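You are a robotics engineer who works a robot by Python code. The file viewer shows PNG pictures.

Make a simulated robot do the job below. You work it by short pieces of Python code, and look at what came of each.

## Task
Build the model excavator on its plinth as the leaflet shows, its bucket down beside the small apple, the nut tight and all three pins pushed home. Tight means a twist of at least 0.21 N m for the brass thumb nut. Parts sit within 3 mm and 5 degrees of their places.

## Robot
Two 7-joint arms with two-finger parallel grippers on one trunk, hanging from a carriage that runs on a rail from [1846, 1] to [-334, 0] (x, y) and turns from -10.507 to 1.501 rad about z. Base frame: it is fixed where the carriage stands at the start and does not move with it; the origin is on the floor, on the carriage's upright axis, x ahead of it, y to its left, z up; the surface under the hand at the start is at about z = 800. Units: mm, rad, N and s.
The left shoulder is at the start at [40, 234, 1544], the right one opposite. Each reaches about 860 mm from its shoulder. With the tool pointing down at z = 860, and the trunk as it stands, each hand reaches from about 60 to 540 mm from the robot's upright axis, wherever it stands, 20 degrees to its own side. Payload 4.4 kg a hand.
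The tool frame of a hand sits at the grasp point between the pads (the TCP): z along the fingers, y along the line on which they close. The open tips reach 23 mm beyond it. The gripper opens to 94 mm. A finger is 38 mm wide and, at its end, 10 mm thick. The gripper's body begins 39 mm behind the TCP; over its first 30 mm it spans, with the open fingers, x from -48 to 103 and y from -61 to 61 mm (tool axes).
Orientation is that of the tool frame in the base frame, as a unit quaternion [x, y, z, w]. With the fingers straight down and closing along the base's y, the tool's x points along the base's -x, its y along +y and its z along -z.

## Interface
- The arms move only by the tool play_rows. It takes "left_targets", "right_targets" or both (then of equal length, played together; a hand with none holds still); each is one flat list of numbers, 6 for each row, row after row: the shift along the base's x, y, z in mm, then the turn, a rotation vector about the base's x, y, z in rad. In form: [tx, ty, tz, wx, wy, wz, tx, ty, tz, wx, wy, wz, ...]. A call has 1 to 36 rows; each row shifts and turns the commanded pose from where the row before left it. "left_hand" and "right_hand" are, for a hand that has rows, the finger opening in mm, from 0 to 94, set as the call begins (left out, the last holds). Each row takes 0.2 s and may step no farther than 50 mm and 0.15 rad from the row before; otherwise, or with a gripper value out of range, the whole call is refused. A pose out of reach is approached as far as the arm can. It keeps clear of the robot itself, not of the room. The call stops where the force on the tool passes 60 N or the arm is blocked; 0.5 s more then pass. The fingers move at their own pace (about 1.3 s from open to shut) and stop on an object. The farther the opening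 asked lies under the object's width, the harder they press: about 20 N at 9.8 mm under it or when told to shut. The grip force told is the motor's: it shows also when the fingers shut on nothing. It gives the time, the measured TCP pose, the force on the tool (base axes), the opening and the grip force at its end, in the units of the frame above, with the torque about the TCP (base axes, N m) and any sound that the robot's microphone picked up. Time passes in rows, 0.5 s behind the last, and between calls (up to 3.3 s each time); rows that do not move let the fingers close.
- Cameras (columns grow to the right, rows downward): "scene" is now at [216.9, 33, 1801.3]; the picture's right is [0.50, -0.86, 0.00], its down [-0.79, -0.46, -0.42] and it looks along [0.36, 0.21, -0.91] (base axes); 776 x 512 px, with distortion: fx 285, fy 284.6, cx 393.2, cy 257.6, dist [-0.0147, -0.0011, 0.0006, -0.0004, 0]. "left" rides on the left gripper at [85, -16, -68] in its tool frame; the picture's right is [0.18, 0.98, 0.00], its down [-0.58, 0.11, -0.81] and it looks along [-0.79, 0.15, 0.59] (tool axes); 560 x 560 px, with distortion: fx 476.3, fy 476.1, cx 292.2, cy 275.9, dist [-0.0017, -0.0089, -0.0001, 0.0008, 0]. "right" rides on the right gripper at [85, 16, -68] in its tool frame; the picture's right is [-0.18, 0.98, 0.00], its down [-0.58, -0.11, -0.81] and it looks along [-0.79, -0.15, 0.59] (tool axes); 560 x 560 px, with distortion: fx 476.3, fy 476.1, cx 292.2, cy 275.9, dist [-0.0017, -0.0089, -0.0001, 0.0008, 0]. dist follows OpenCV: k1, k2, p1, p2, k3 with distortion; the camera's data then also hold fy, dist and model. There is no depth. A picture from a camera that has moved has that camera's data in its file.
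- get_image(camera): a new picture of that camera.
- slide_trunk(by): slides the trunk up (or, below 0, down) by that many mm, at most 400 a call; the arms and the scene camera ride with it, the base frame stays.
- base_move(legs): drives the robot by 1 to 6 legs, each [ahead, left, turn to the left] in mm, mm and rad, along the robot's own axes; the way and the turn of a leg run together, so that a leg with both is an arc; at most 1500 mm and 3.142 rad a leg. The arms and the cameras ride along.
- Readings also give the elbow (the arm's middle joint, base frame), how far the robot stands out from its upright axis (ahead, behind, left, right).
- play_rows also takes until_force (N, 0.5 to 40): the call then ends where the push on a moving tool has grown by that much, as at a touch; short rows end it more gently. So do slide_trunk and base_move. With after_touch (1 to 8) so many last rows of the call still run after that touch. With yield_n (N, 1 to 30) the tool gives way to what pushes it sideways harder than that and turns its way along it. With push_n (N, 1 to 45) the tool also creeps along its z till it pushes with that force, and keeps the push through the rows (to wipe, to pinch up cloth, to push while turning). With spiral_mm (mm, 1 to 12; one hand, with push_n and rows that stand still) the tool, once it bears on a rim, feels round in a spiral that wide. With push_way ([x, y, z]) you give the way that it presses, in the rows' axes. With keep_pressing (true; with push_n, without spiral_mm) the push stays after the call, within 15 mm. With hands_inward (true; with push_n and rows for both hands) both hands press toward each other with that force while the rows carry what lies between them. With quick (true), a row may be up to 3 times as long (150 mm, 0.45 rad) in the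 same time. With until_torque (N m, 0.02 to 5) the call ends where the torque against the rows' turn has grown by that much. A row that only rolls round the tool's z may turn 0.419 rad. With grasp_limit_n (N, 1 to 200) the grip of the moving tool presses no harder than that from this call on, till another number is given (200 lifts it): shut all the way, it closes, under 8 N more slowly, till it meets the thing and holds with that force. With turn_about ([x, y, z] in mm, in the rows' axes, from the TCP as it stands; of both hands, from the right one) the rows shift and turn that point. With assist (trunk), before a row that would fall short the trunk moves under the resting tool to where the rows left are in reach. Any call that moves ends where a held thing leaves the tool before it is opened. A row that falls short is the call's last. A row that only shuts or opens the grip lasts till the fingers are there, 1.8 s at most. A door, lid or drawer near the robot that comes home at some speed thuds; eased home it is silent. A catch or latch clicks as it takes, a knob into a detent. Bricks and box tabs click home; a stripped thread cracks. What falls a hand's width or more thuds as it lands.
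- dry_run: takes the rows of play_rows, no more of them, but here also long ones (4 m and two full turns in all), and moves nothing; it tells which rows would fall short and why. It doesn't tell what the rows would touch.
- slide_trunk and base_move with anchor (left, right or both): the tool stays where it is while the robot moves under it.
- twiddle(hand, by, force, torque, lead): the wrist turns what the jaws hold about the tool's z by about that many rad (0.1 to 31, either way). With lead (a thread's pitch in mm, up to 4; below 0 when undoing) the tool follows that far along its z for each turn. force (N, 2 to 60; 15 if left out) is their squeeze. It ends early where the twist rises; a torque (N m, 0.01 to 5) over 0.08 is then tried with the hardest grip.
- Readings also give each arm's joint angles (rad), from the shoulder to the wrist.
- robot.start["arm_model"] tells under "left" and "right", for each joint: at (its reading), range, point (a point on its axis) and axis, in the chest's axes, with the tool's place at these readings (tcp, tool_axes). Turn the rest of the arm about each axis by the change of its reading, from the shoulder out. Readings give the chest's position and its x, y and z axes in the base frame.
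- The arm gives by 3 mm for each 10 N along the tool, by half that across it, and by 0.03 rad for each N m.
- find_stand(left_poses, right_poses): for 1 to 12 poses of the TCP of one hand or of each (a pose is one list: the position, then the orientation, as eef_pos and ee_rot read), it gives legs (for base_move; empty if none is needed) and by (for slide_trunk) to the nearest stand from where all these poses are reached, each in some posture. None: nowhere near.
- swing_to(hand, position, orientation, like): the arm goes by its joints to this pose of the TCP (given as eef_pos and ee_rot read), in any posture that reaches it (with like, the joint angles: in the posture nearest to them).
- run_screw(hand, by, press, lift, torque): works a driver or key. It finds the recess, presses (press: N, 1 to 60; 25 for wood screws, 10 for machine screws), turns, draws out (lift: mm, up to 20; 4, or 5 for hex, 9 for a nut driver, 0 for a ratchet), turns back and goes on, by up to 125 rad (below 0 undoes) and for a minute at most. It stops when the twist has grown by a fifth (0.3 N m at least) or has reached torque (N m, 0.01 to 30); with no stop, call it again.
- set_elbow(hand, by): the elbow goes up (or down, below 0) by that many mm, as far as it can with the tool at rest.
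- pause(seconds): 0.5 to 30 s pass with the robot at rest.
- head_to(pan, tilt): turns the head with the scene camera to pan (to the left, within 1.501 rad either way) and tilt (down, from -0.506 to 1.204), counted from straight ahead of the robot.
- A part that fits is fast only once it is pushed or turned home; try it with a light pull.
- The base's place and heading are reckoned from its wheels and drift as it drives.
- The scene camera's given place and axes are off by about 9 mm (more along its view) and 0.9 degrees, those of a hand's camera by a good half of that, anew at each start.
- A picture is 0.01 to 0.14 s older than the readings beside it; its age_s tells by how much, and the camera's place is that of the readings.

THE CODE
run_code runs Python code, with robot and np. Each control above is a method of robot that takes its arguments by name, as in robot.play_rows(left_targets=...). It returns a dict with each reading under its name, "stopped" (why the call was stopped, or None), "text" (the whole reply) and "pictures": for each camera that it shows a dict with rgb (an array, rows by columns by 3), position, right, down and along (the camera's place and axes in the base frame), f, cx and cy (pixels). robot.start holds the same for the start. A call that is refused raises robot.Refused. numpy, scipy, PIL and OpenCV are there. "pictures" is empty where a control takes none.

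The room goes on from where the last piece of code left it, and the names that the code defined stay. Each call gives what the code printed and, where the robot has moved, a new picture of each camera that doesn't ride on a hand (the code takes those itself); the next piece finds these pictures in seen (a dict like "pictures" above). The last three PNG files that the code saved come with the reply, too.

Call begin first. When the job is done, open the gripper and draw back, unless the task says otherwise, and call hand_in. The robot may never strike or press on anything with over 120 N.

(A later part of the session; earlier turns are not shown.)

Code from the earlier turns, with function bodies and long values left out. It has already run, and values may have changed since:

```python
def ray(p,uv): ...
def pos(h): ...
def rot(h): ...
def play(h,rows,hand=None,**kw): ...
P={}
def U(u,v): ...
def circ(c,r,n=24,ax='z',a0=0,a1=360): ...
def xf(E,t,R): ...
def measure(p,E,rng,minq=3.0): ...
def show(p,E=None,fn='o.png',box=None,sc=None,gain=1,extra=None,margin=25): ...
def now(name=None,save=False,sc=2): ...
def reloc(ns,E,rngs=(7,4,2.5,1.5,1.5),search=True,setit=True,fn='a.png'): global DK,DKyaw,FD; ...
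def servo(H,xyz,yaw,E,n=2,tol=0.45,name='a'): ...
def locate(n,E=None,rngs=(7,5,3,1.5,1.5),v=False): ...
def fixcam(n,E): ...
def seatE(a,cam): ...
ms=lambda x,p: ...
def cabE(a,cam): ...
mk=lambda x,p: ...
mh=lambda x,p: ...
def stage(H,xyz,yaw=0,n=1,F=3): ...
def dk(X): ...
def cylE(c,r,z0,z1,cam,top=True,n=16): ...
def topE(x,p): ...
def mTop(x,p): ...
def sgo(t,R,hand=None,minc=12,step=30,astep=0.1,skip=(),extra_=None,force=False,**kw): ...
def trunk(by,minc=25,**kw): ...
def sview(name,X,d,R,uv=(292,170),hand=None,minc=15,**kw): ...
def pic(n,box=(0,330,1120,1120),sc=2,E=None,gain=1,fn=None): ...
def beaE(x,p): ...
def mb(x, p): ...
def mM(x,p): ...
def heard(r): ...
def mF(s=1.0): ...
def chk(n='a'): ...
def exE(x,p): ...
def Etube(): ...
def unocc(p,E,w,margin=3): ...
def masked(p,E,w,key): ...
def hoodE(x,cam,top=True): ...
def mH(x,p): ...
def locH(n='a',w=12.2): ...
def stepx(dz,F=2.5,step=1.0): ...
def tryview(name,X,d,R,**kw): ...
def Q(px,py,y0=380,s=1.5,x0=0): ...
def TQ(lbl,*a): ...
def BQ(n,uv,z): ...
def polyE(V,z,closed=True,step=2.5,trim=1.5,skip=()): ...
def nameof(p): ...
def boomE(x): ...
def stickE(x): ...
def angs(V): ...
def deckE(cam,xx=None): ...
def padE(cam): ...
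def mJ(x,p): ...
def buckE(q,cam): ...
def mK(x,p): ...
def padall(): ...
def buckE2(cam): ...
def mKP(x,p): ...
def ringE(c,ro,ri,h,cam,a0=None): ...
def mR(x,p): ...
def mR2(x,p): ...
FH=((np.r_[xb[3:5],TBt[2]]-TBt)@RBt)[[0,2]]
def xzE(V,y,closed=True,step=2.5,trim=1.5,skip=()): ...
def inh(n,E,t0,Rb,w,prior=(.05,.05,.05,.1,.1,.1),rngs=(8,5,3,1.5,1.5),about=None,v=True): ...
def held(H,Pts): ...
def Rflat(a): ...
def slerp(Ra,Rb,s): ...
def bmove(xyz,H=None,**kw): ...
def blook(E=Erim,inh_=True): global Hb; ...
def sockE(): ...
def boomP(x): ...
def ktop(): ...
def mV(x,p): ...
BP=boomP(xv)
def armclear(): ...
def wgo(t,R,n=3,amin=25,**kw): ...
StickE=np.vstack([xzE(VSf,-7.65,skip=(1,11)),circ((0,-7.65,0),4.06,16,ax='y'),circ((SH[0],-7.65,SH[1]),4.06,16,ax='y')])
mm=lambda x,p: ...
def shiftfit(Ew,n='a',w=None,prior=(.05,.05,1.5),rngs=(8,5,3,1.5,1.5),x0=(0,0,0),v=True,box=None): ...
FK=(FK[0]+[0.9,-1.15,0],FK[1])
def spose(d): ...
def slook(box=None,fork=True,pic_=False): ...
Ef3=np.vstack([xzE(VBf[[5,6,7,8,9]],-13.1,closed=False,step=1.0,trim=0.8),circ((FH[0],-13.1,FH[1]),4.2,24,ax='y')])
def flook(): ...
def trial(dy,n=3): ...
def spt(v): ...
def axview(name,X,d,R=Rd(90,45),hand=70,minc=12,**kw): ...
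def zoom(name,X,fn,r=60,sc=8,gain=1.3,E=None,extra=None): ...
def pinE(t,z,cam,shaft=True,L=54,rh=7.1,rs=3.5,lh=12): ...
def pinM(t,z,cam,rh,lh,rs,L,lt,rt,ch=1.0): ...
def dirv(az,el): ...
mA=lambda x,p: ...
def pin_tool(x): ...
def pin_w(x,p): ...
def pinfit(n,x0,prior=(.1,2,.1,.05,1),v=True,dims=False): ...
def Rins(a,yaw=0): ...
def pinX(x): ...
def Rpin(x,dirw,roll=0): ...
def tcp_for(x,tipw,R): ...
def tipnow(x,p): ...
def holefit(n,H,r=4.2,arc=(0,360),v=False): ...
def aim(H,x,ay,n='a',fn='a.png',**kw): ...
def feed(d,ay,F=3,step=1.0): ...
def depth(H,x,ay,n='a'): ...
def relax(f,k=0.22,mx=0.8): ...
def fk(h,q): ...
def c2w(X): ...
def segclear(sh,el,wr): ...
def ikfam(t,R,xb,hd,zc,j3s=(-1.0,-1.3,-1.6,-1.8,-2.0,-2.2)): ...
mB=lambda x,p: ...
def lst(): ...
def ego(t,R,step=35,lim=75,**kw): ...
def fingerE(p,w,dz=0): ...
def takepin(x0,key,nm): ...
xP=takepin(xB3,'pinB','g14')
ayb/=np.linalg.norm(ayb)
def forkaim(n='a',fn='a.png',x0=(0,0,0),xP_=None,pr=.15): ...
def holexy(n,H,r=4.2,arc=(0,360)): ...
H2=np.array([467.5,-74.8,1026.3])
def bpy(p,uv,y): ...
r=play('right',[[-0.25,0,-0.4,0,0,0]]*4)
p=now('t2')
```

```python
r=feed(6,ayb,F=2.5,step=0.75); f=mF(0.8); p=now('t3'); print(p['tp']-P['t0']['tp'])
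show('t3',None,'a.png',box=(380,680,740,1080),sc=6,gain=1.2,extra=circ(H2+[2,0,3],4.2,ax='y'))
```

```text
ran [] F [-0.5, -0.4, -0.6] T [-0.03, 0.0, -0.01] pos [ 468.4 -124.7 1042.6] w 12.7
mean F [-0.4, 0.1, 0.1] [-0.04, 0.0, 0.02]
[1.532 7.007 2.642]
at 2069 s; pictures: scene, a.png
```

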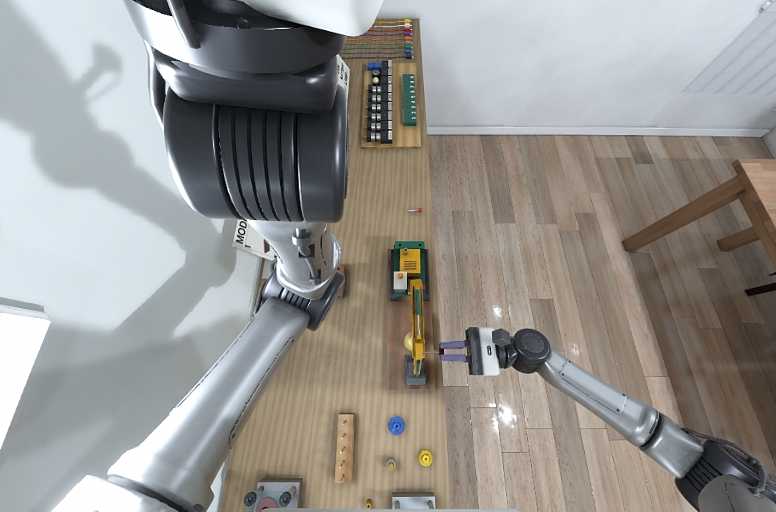

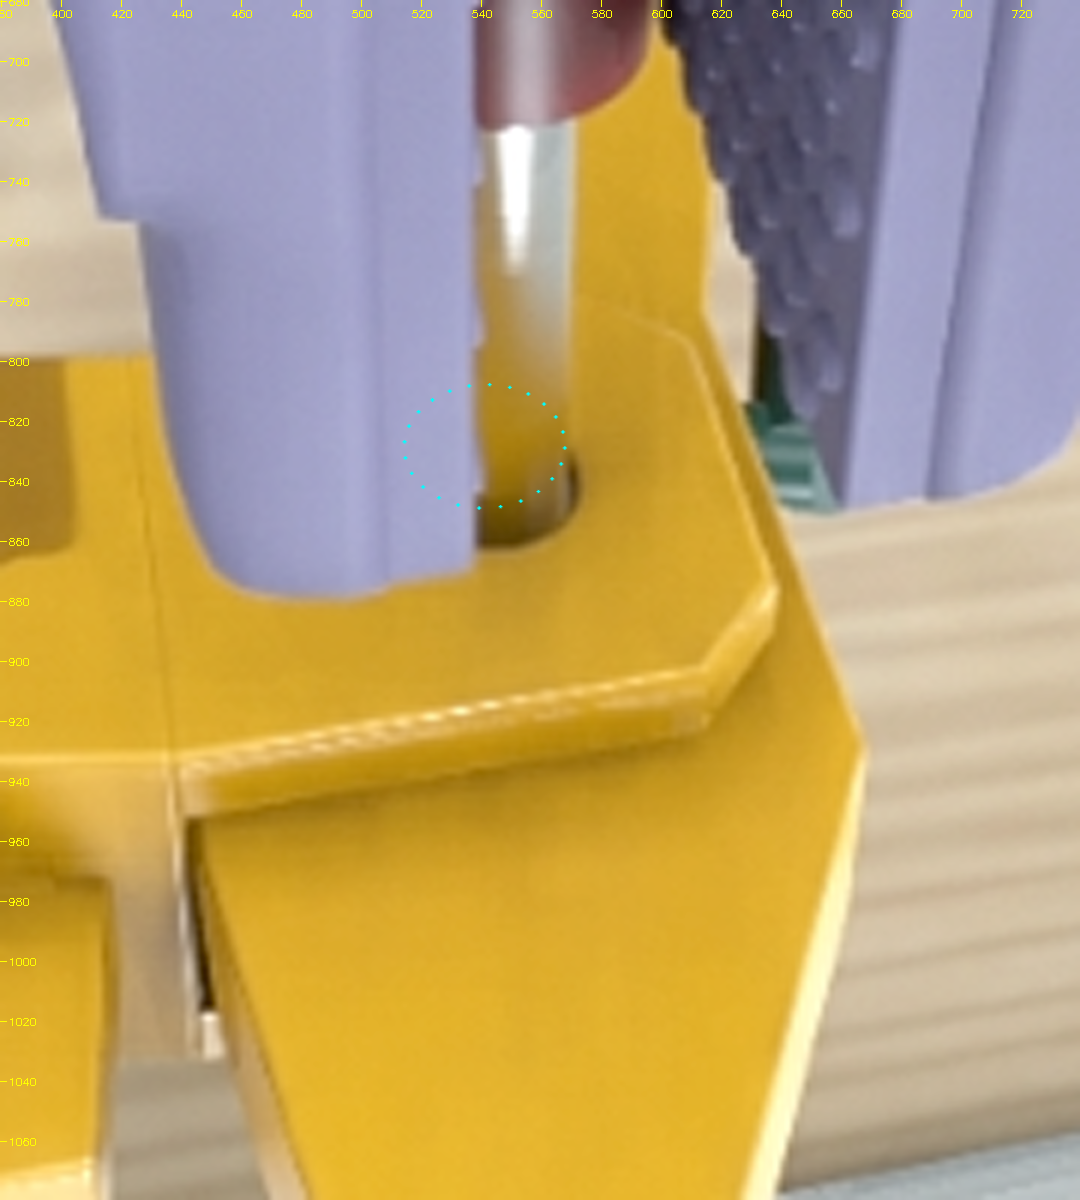

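```python
def forkrel(n):
    """depth of the pin in the fork, from where the hole's upper rim meets the pin's line"""
    p=P[n]; tip,z=tipnow(xP,p); best=None
    for dep in np.arange(0,40,1.5):
        c=tip-z*dep+[0,0,-0.6]; Ew=xf(Ef3,*BP); Ew[:,:3]+=c-(BP[0]+BP[1]@np.array([FH[0],-13.1,FH[1]])); Ew=Ew[unocc(p,Ew,13)]
        M=measure(p,Ew,1.5); s=np.sum(M[2]*M[3])/max(8,len(Ew))
        if best is None or s>best[0]: best=(round(s,2),dep,c.round(1))
    print('  ',n,best)
r=feed(5,ayb,F=2.5,step=0.8); f=mF(0.8); p=now('t4'); print(p['tp']-P['t0']['tp'])
for n in('t0','t2','t3','t4'): forkrel(n)
show('t4',None,'a.png',box=(380,680,740,1080),sc=6,gain=1.2,extra=circ(H2+[2,0,3],4.2,ax='y'))
```

```text
ran [] F [0.2, -0.4, -0.1] T [-0.03, -0.03, 0.01] pos [ 469.8 -121.1 1044. ] w 12.7
mean F [-0.3, -1.4, -0.4] [-0.03, 0.0, 0.01]
[ 2.789 11.277  2.71 ]
   t0 (np.float32(0.83), np.float64(1.5), array([ 467.3,  -72.3, 1025.3]))
   t2 (np.float32(0.93), np.float64(31.5), array([ 468.1, -101.4, 1027.6]))
   t3 (np.float32(0.83), np.float64(6.0), array([ 468.7,  -69.7, 1028.1]))
   t4 (np.float32(0.85), np.float64(10.5), array([ 469.9,  -70. , 1028.1]))
at 2072 s; pictures: scene, a.png
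```

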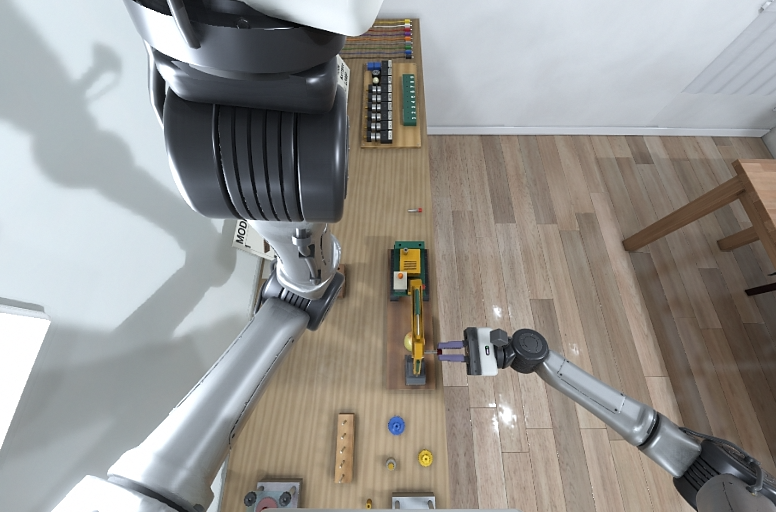

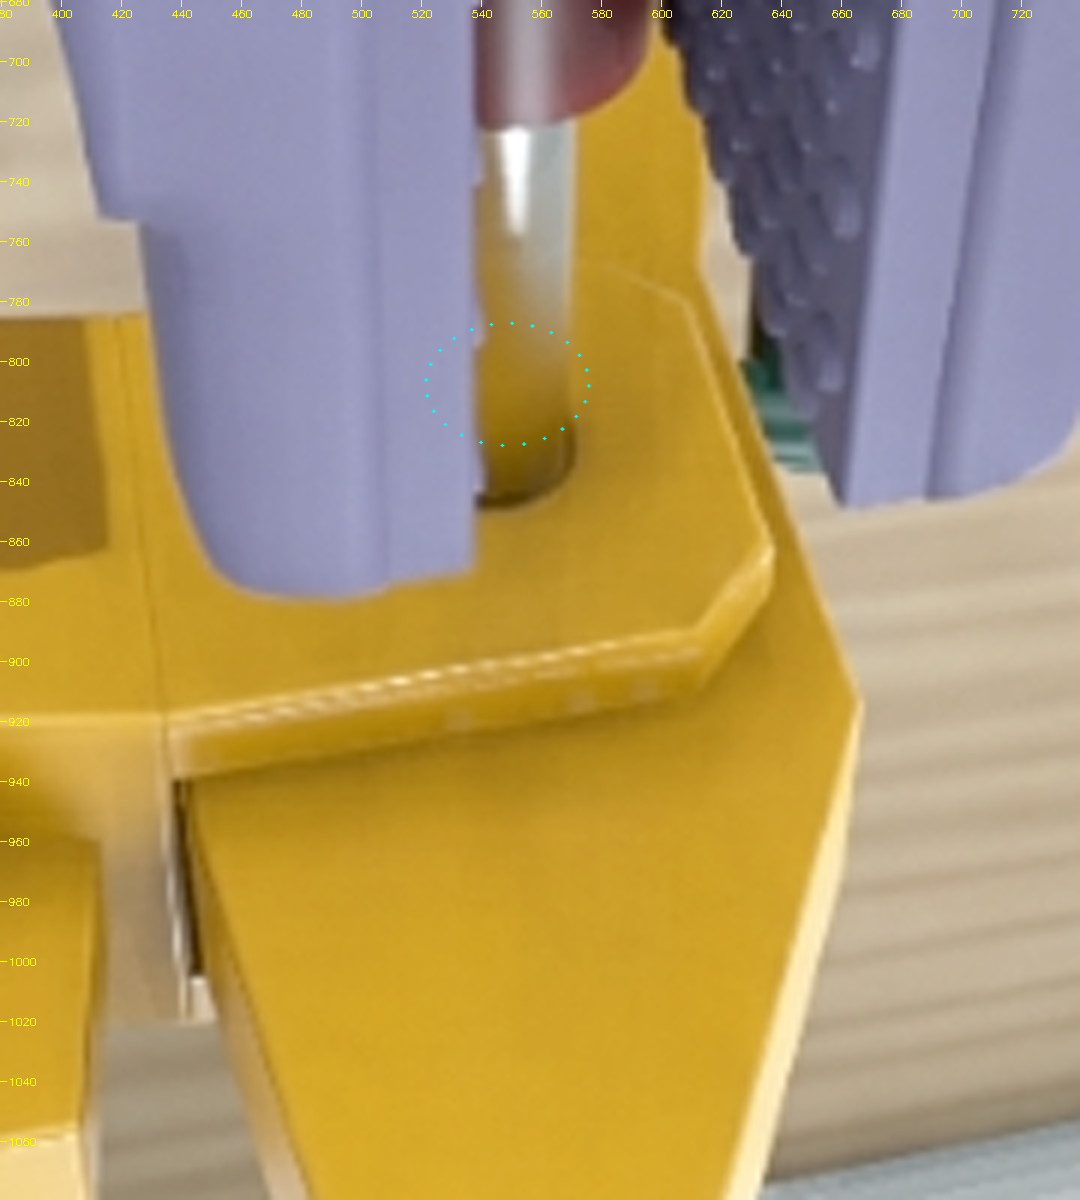

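```python
for i in range(3):
    r=feed(6,ayb,F=3,step=0.8); f=mF(0.8); p=now('t5'); print(p['tp']-P['t0']['tp'])
    if r['stopped'] or abs(f).max()>2.2: break
show('t5',None,'a.png',box=(380,600,740,1000),sc=6,gain=1.2,extra=circ(H2+[2,0,3],4.2,ax='y'))
```

```text
ran [] F [0.4, -0.3, -1.9] T [-0.03, -0.03, -0.01] pos [ 469.  -115.4 1042.8] w 12.7
mean F [0.5, -0.7, -0.8] [-0.06, -0.02, -0.03]
[ 2.399 17.378  2.893]
   ran [] F [0.1, -0.3, -0.1] T [-0.01, 0.02, -0.04] pos [ 467.8 -110.7 1042.2] w 12.7
mean F [-0.2, -0.4, -0.3] [0.0, -0.01, 0.02]
[ 1.781 21.932  1.966]
   ran [] F [1.6, -1.3, -1.9] T [-0.11, -0.04, -0.09] pos [ 468.3 -104.4 1042.9] w 12.7
mean F [1.4, -1.7, -2.3] [-0.09, -0.01, -0.16]
[ 1.627 27.826  2.659]
at 2081 s; pictures: scene, a.png
```

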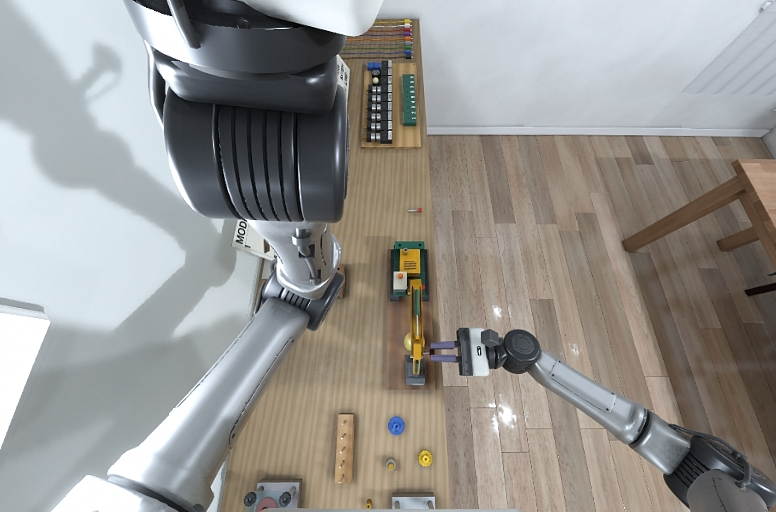

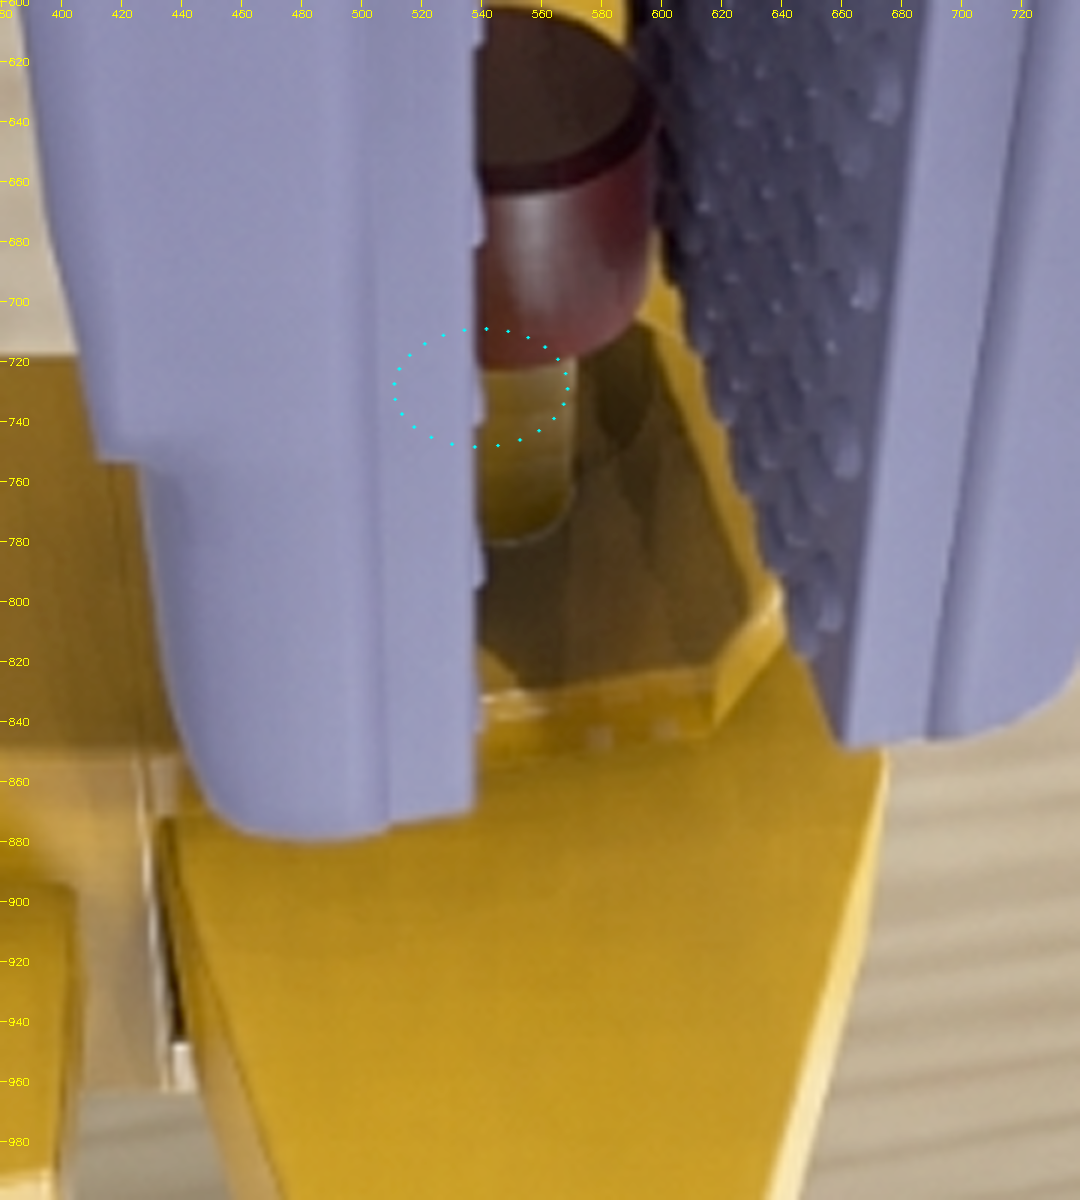

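```python
r=play('right',[[0.15,-0.7,-0.25,0,0,0]]*4); heard(r); f=mF(1.0); p=now('t6'); print(p['tp']-P['t0']['tp'])
show('t6',None,'a.png',box=(380,600,740,1000),sc=6,gain=1.2,extra=circ(H2+[2,0,3],4.2,ax='y'))
```

```text
ran [] F [0.5, -0.5, 1.1] T [0.03, -0.02, -0.04] pos [ 468.5 -107.1 1042.6] w 12.7
mean F [-0.6, -0.4, 2.2] [0.05, -0.01, 0.01]
[ 1.807 25.42   1.64 ]
at 2084 s; pictures: scene, a.png
```

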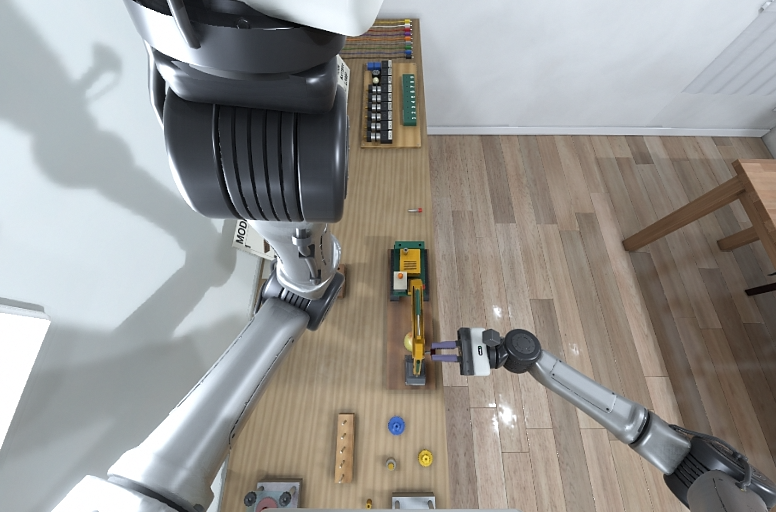

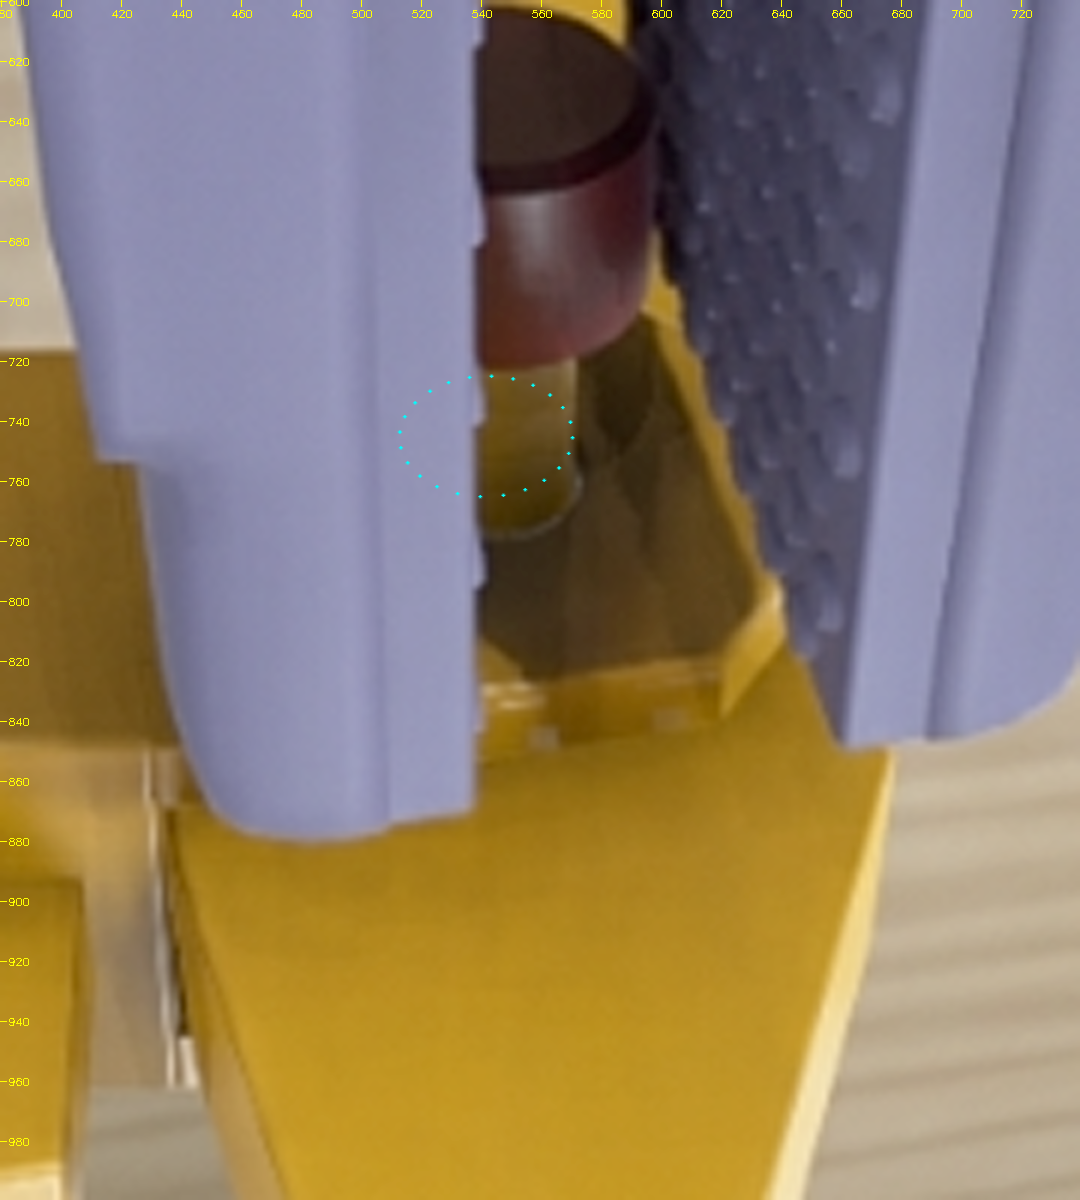

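```python
r=play('right',[[0,-0.5,0.12,0,0,0]]*4); f=mF(0.8)
r=play('right',[[0]*6]*4,hand=30); heard(r)
r=play('right',[list(-ayb*3.5)+[0,0,0]]*5); heard(r); mF(0.5)
p=now('t7'); print(p['tp']-P['t0']['tp']); show('t7',None,'a.png',box=(300,600,800,1100),sc=5,gain=1.2,extra=circ(H2+[2,0,3],4.2,ax='y'))
```

```text
mean F [-0.5, -0.1, -0.7] [0.0, 0.0, 0.0]
   ran [] F [0.0, 0.3, -0.1] T [-0.01, 0.01, 0.0] pos [ 468.4 -109.  1044. ] w 29.7
   ran [] F [-1.7, -0.1, 0.9] T [0.0, 0.0, 0.01] pos [ 467.9 -126.9 1042. ] w 29.7
mean F [-0.2, 0.6, 0.0] [-0.01, 0.05, 0.01]
[2.369 5.276 2.175]
at 2089 s; pictures: scene, a.png
```

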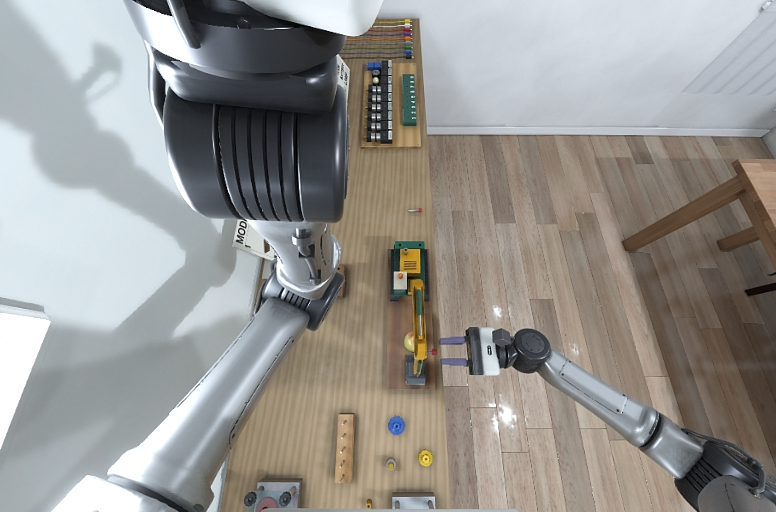

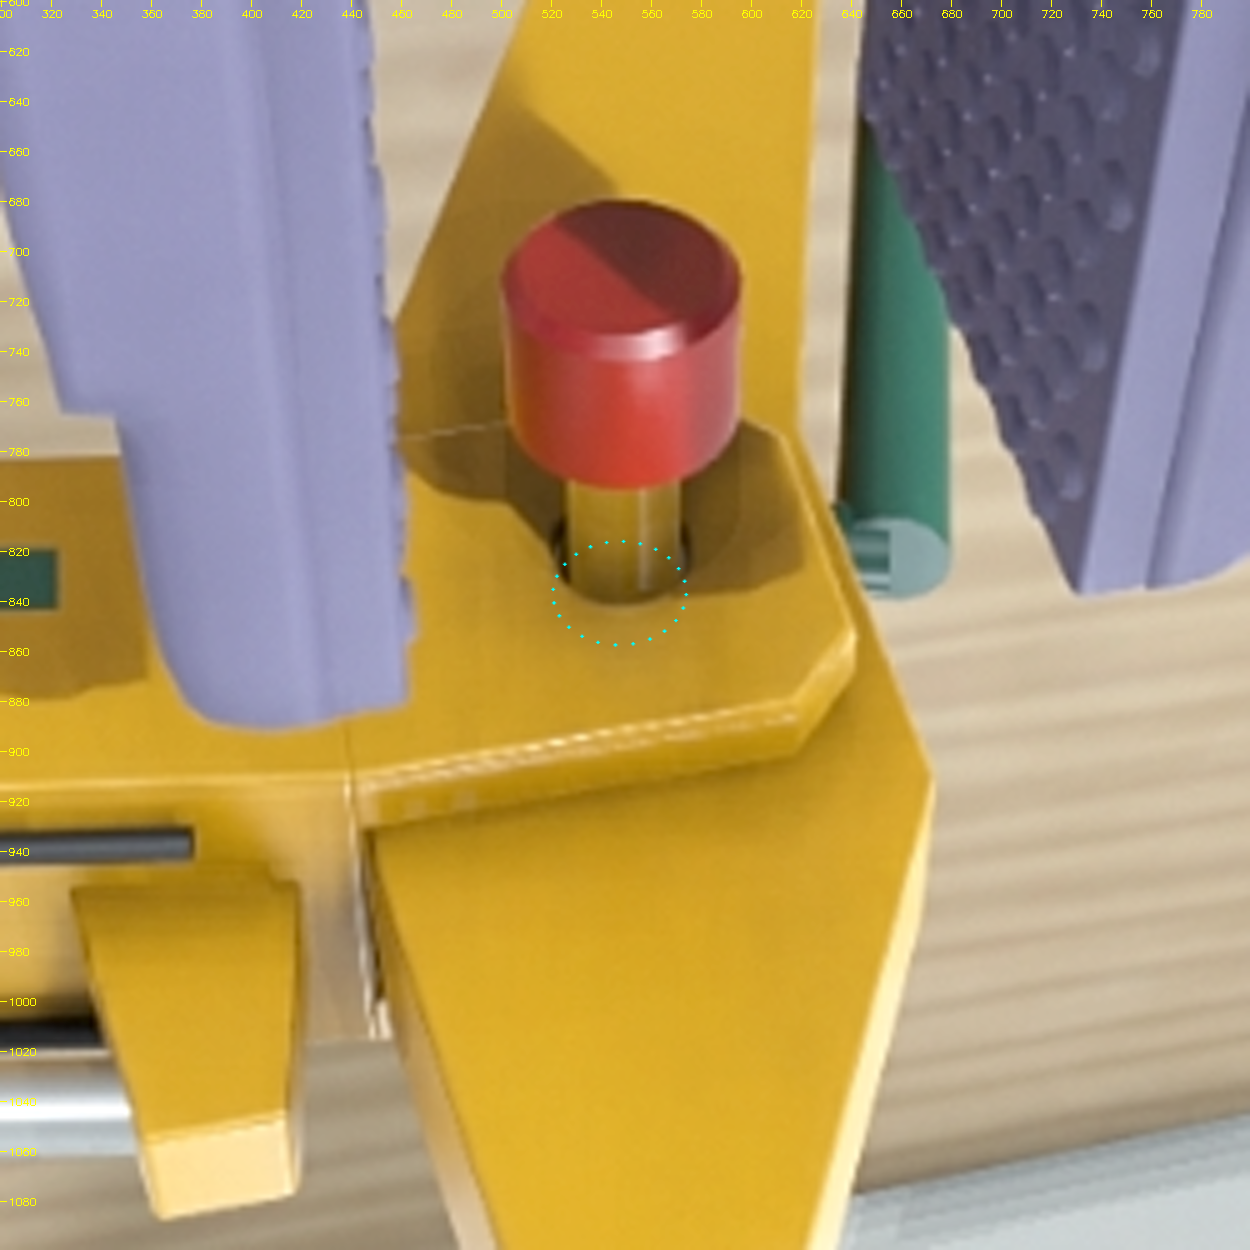

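```python
Rp=Rins(1,-0.8); pinc=np.array([469.2,-99,1028.5])
t=pinc+np.array([19,-5,0])-Rp@np.array([-10,0,22.6]); sgo(t,Rp,minc=5,step=5,until_force=3); mF(0.5); y0=now('u0')['tp'][1]
r=feed(13,ayb,F=2.5,step=1.0); f=mF(0.8); p=now('u1'); print(p['tp'])
show('u0',None,'a.png',box=(450,600,900,1050),sc=4,gain=1.2,extra=circ(H2+[2,0,2],4.2,ax='y'))
show('u1',None,'b.png',box=(450,600,900,1050),sc=4,gain=1.2,extra=circ(H2+[2,0,2],4.2,ax='y'))
```

```text
mean F [-0.4, 0.3, -0.4] [0.01, 0.0, -0.02]
   ran [] F [0.0, 0.5, 0.6] T [0.04, -0.03, 0.04] pos [ 488.4 -112.8 1040.6] w 29.7
mean F [-0.4, 0.2, -0.1] [-0.01, 0.01, 0.0]
[ 488.601 -112.797 1041.072]
at 2096 s; pictures: scene, a.png, b.png
```

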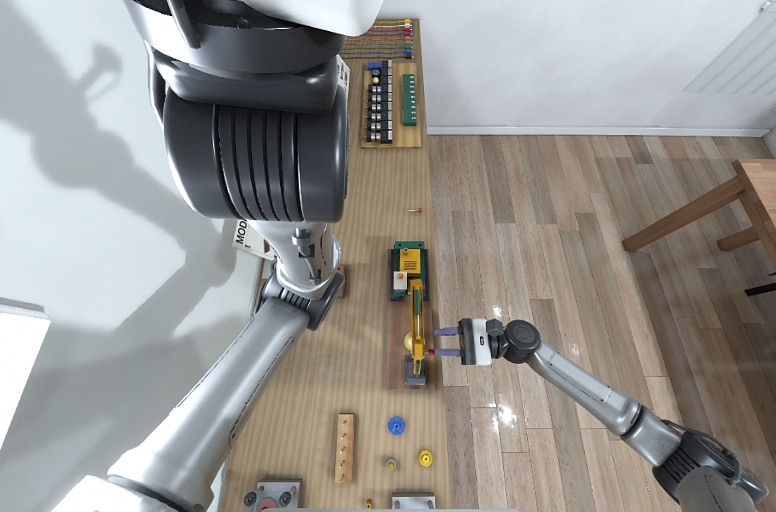

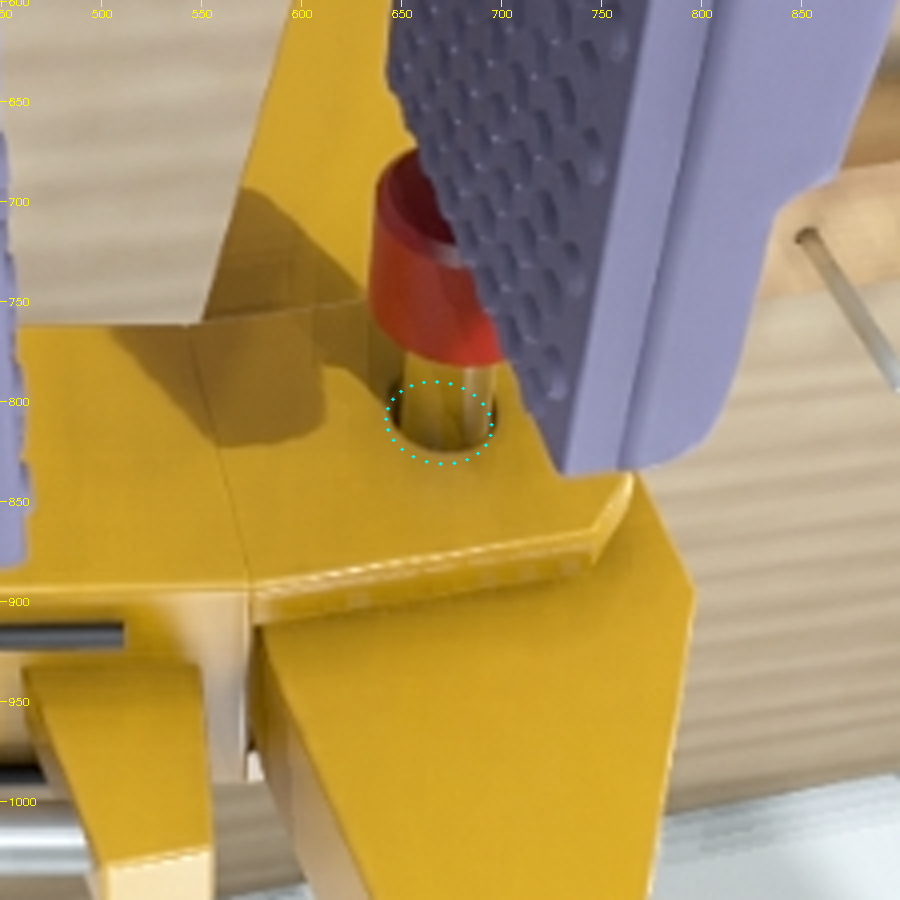

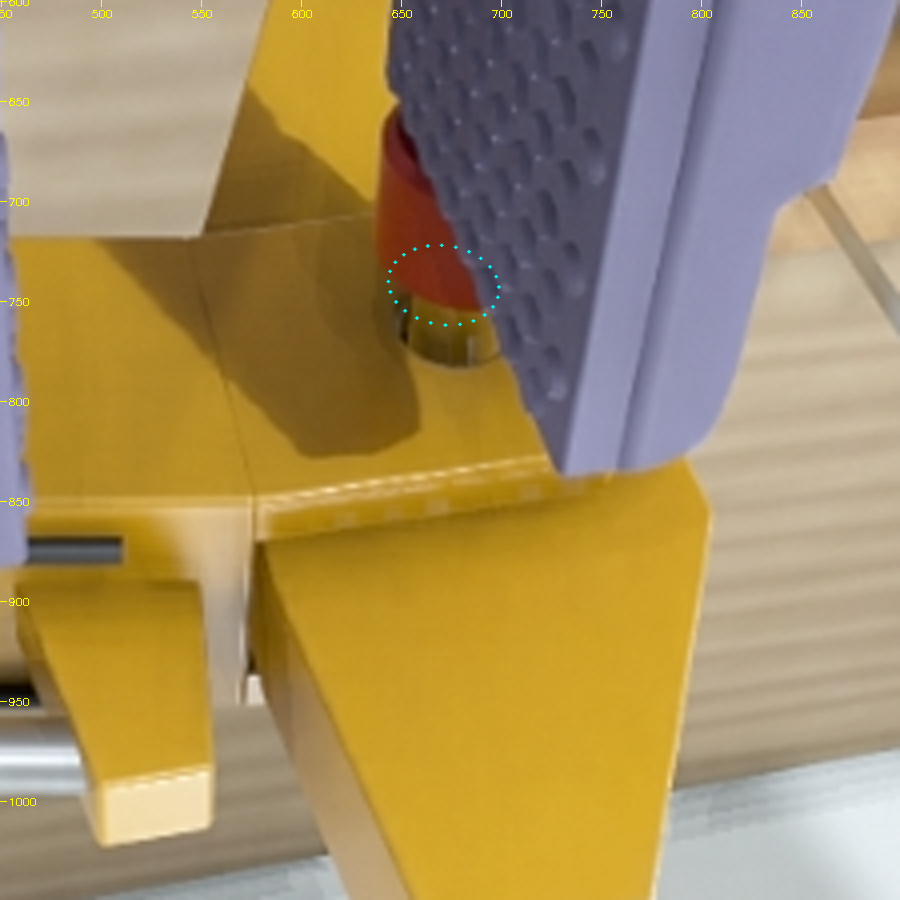

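```python
r=feed(5,ayb,F=2.5,step=0.8); f=mF(0.8); p=now('u2'); print(p['tp'])
if not r['stopped'] and f[1]>-1.5:
    r=feed(3,ayb,F=2.5,step=0.6); f=mF(0.8)
p=now('u3'); print(p['tp'])
show('u2',None,'a.png',box=(500,600,850,950),sc=5,gain=1.3,extra=circ(H2+[2,0,2],4.2,ax='y'))
show('u3',None,'b.png',box=(500,600,850,950),sc=5,gain=1.3,extra=circ(H2+[2,0,2],4.2,ax='y'))
```

```text
ran [] F [0.4, -0.7, -0.4] T [-0.01, 0.01, -0.01] pos [ 488.9 -109.  1038.8] w 29.7
mean F [-0.9, -0.2, -0.6] [0.0, 0.0, 0.0]
[ 488.538 -108.929 1040.17 ]
   ran [] F [-0.7, -0.6, -0.3] T [0.01, -0.01, 0.01] pos [ 489.5 -106.1 1039.9] w 29.7
mean F [-0.4, -0.5, 0.4] [-0.01, 0.0, 0.05]
[ 489.122 -106.214 1040.147]
at 2102 s; pictures: scene, a.png, b.png
```

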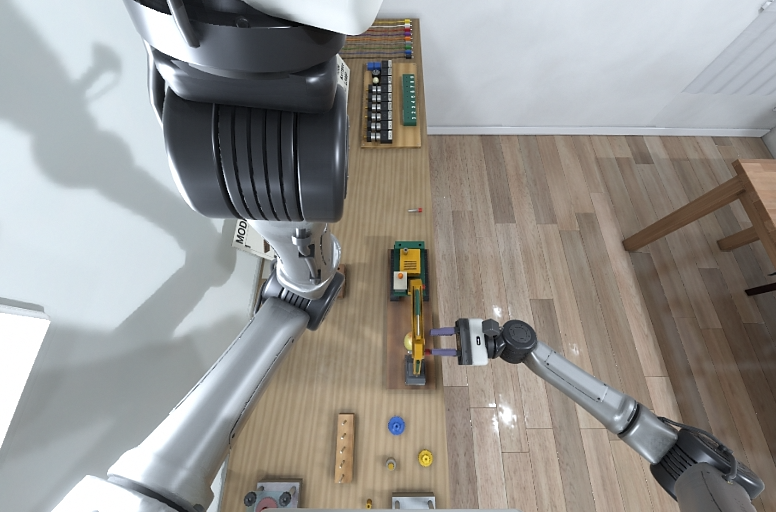

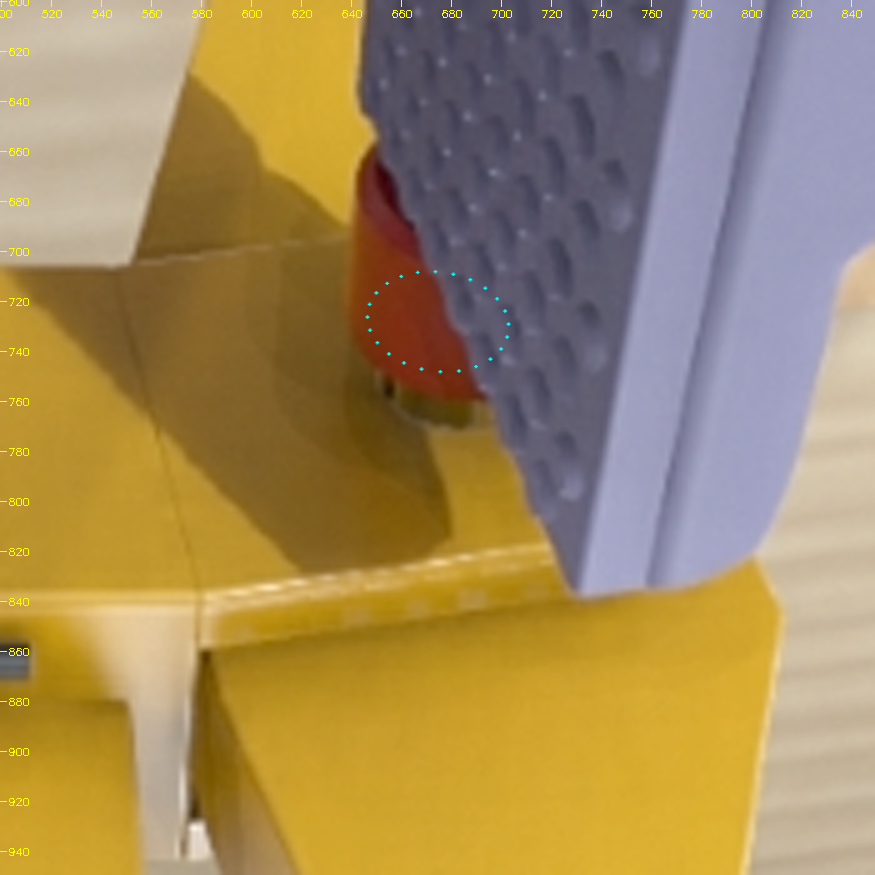

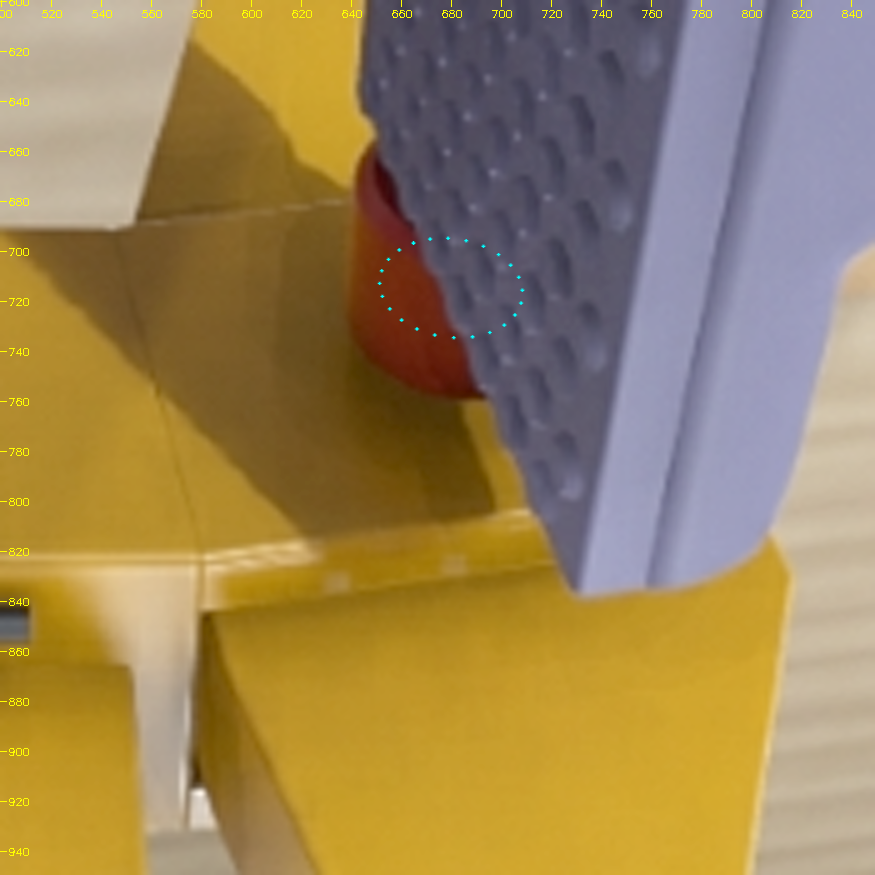

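```python
def edgev(n,u=540,v0=780,v1=850):
    im=P[n]['rgb'][::-1,::-1].astype(float).sum(2); col=im[v0//2:v1//2,u//2-4:u//2+4].mean(1); g=np.diff(col); i=g.argmax()
    return v0+2*(i+0.5+0.5*(g[i-1]-g[i+1])/(g[i-1]-2*g[i]+g[i+1]))
print(edgev('u2'),edgev('u3'))
for i in range(4):
    r=feed(1.2,ayb,F=2.5,step=0.4); f=mF(0.8); p=now('u4'); print(p['tp'],edgev('u4'))
    if f[1]<-1.8: break
show('u4',None,'b.png',box=(500,600,850,950),sc=5,gain=1.3,extra=circ(H2+[2,0,2],4.2,ax='y'))
```

```text
835.3706293706293 820.3582938388626
   ran [] F [0.6, -0.4, 0.8] T [-0.01, -0.01, -0.03] pos [ 489.  -104.2 1040. ] w 29.7
mean F [-0.3, -0.4, 0.6] [0.02, 0.02, 0.02]
[ 489.56  -104.113 1040.09 ] 805.1319957761351
   ran [] F [-0.1, -1.1, 0.2] T [-0.01, 0.0, 0.01] pos [ 488.5 -102.9 1040.6] w 29.7
mean F [-0.1, -1.6, -1.0] [-0.02, -0.02, 0.02]
[ 488.483 -102.668 1040.909] 815.0143415906127
   ran [] F [-0.1, -0.6, -1.0] T [0.0, 0.01, 0.0] pos [ 488.5 -102.4 1040.6] w 29.7
mean F [-0.4, -0.6, 0.1] [-0.01, 0.0, 0.04]
[ 489.068 -102.247 1040.052] 815.0376515634971
   ran [] F [0.0, -1.6, 0.6] T [0.01, 0.01, 0.04] pos [ 489.  -102.1 1039.4] w 29.9
mean F [-0.6, -1.5, 0.4] [0.0, 0.04, 0.05]
[ 488.851 -101.258 1039.772] 814.9783420463032
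at 2111 s; pictures: scene, b.png
```

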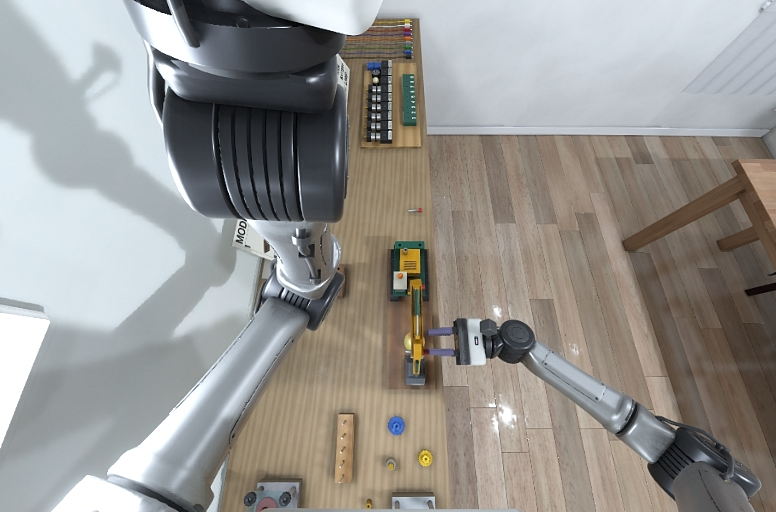

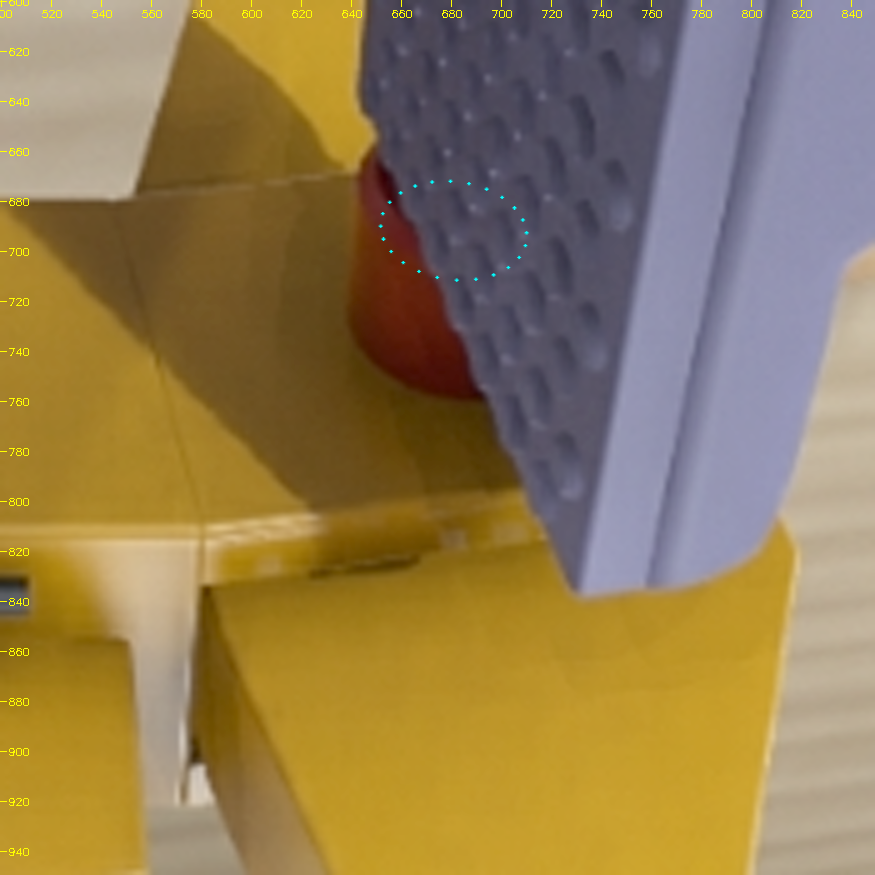

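```python
r=play('right',[list(-ayb*1.0)+[0,0,0]]*10+[list(-ayb*4)+[0,0,0]]*5); heard(r)
sgo(pos('right')+[-19,-5,0],rot('right'),hand=50,minc=5); mF(0.5); p=now('u5')
show('u5',None,'a.png',box=(300,600,800,1100),sc=5,gain=1.2,extra=circ(H2+[2,0,2],4.2,ax='y'))
print(xf(StickE,FK[0],FK[1])[:,:3].mean(0))
```

```text
ran [] F [0.0, -0.3, -0.2] T [0.04, -0.03, 0.01] pos [ 487.9 -130.7 1040.4] w 29.8
mean F [0.4, -0.6, -0.3] [0.02, -0.02, -0.03]
[454.759 -71.006 973.846]
at 2116 s; pictures: scene, a.png
```

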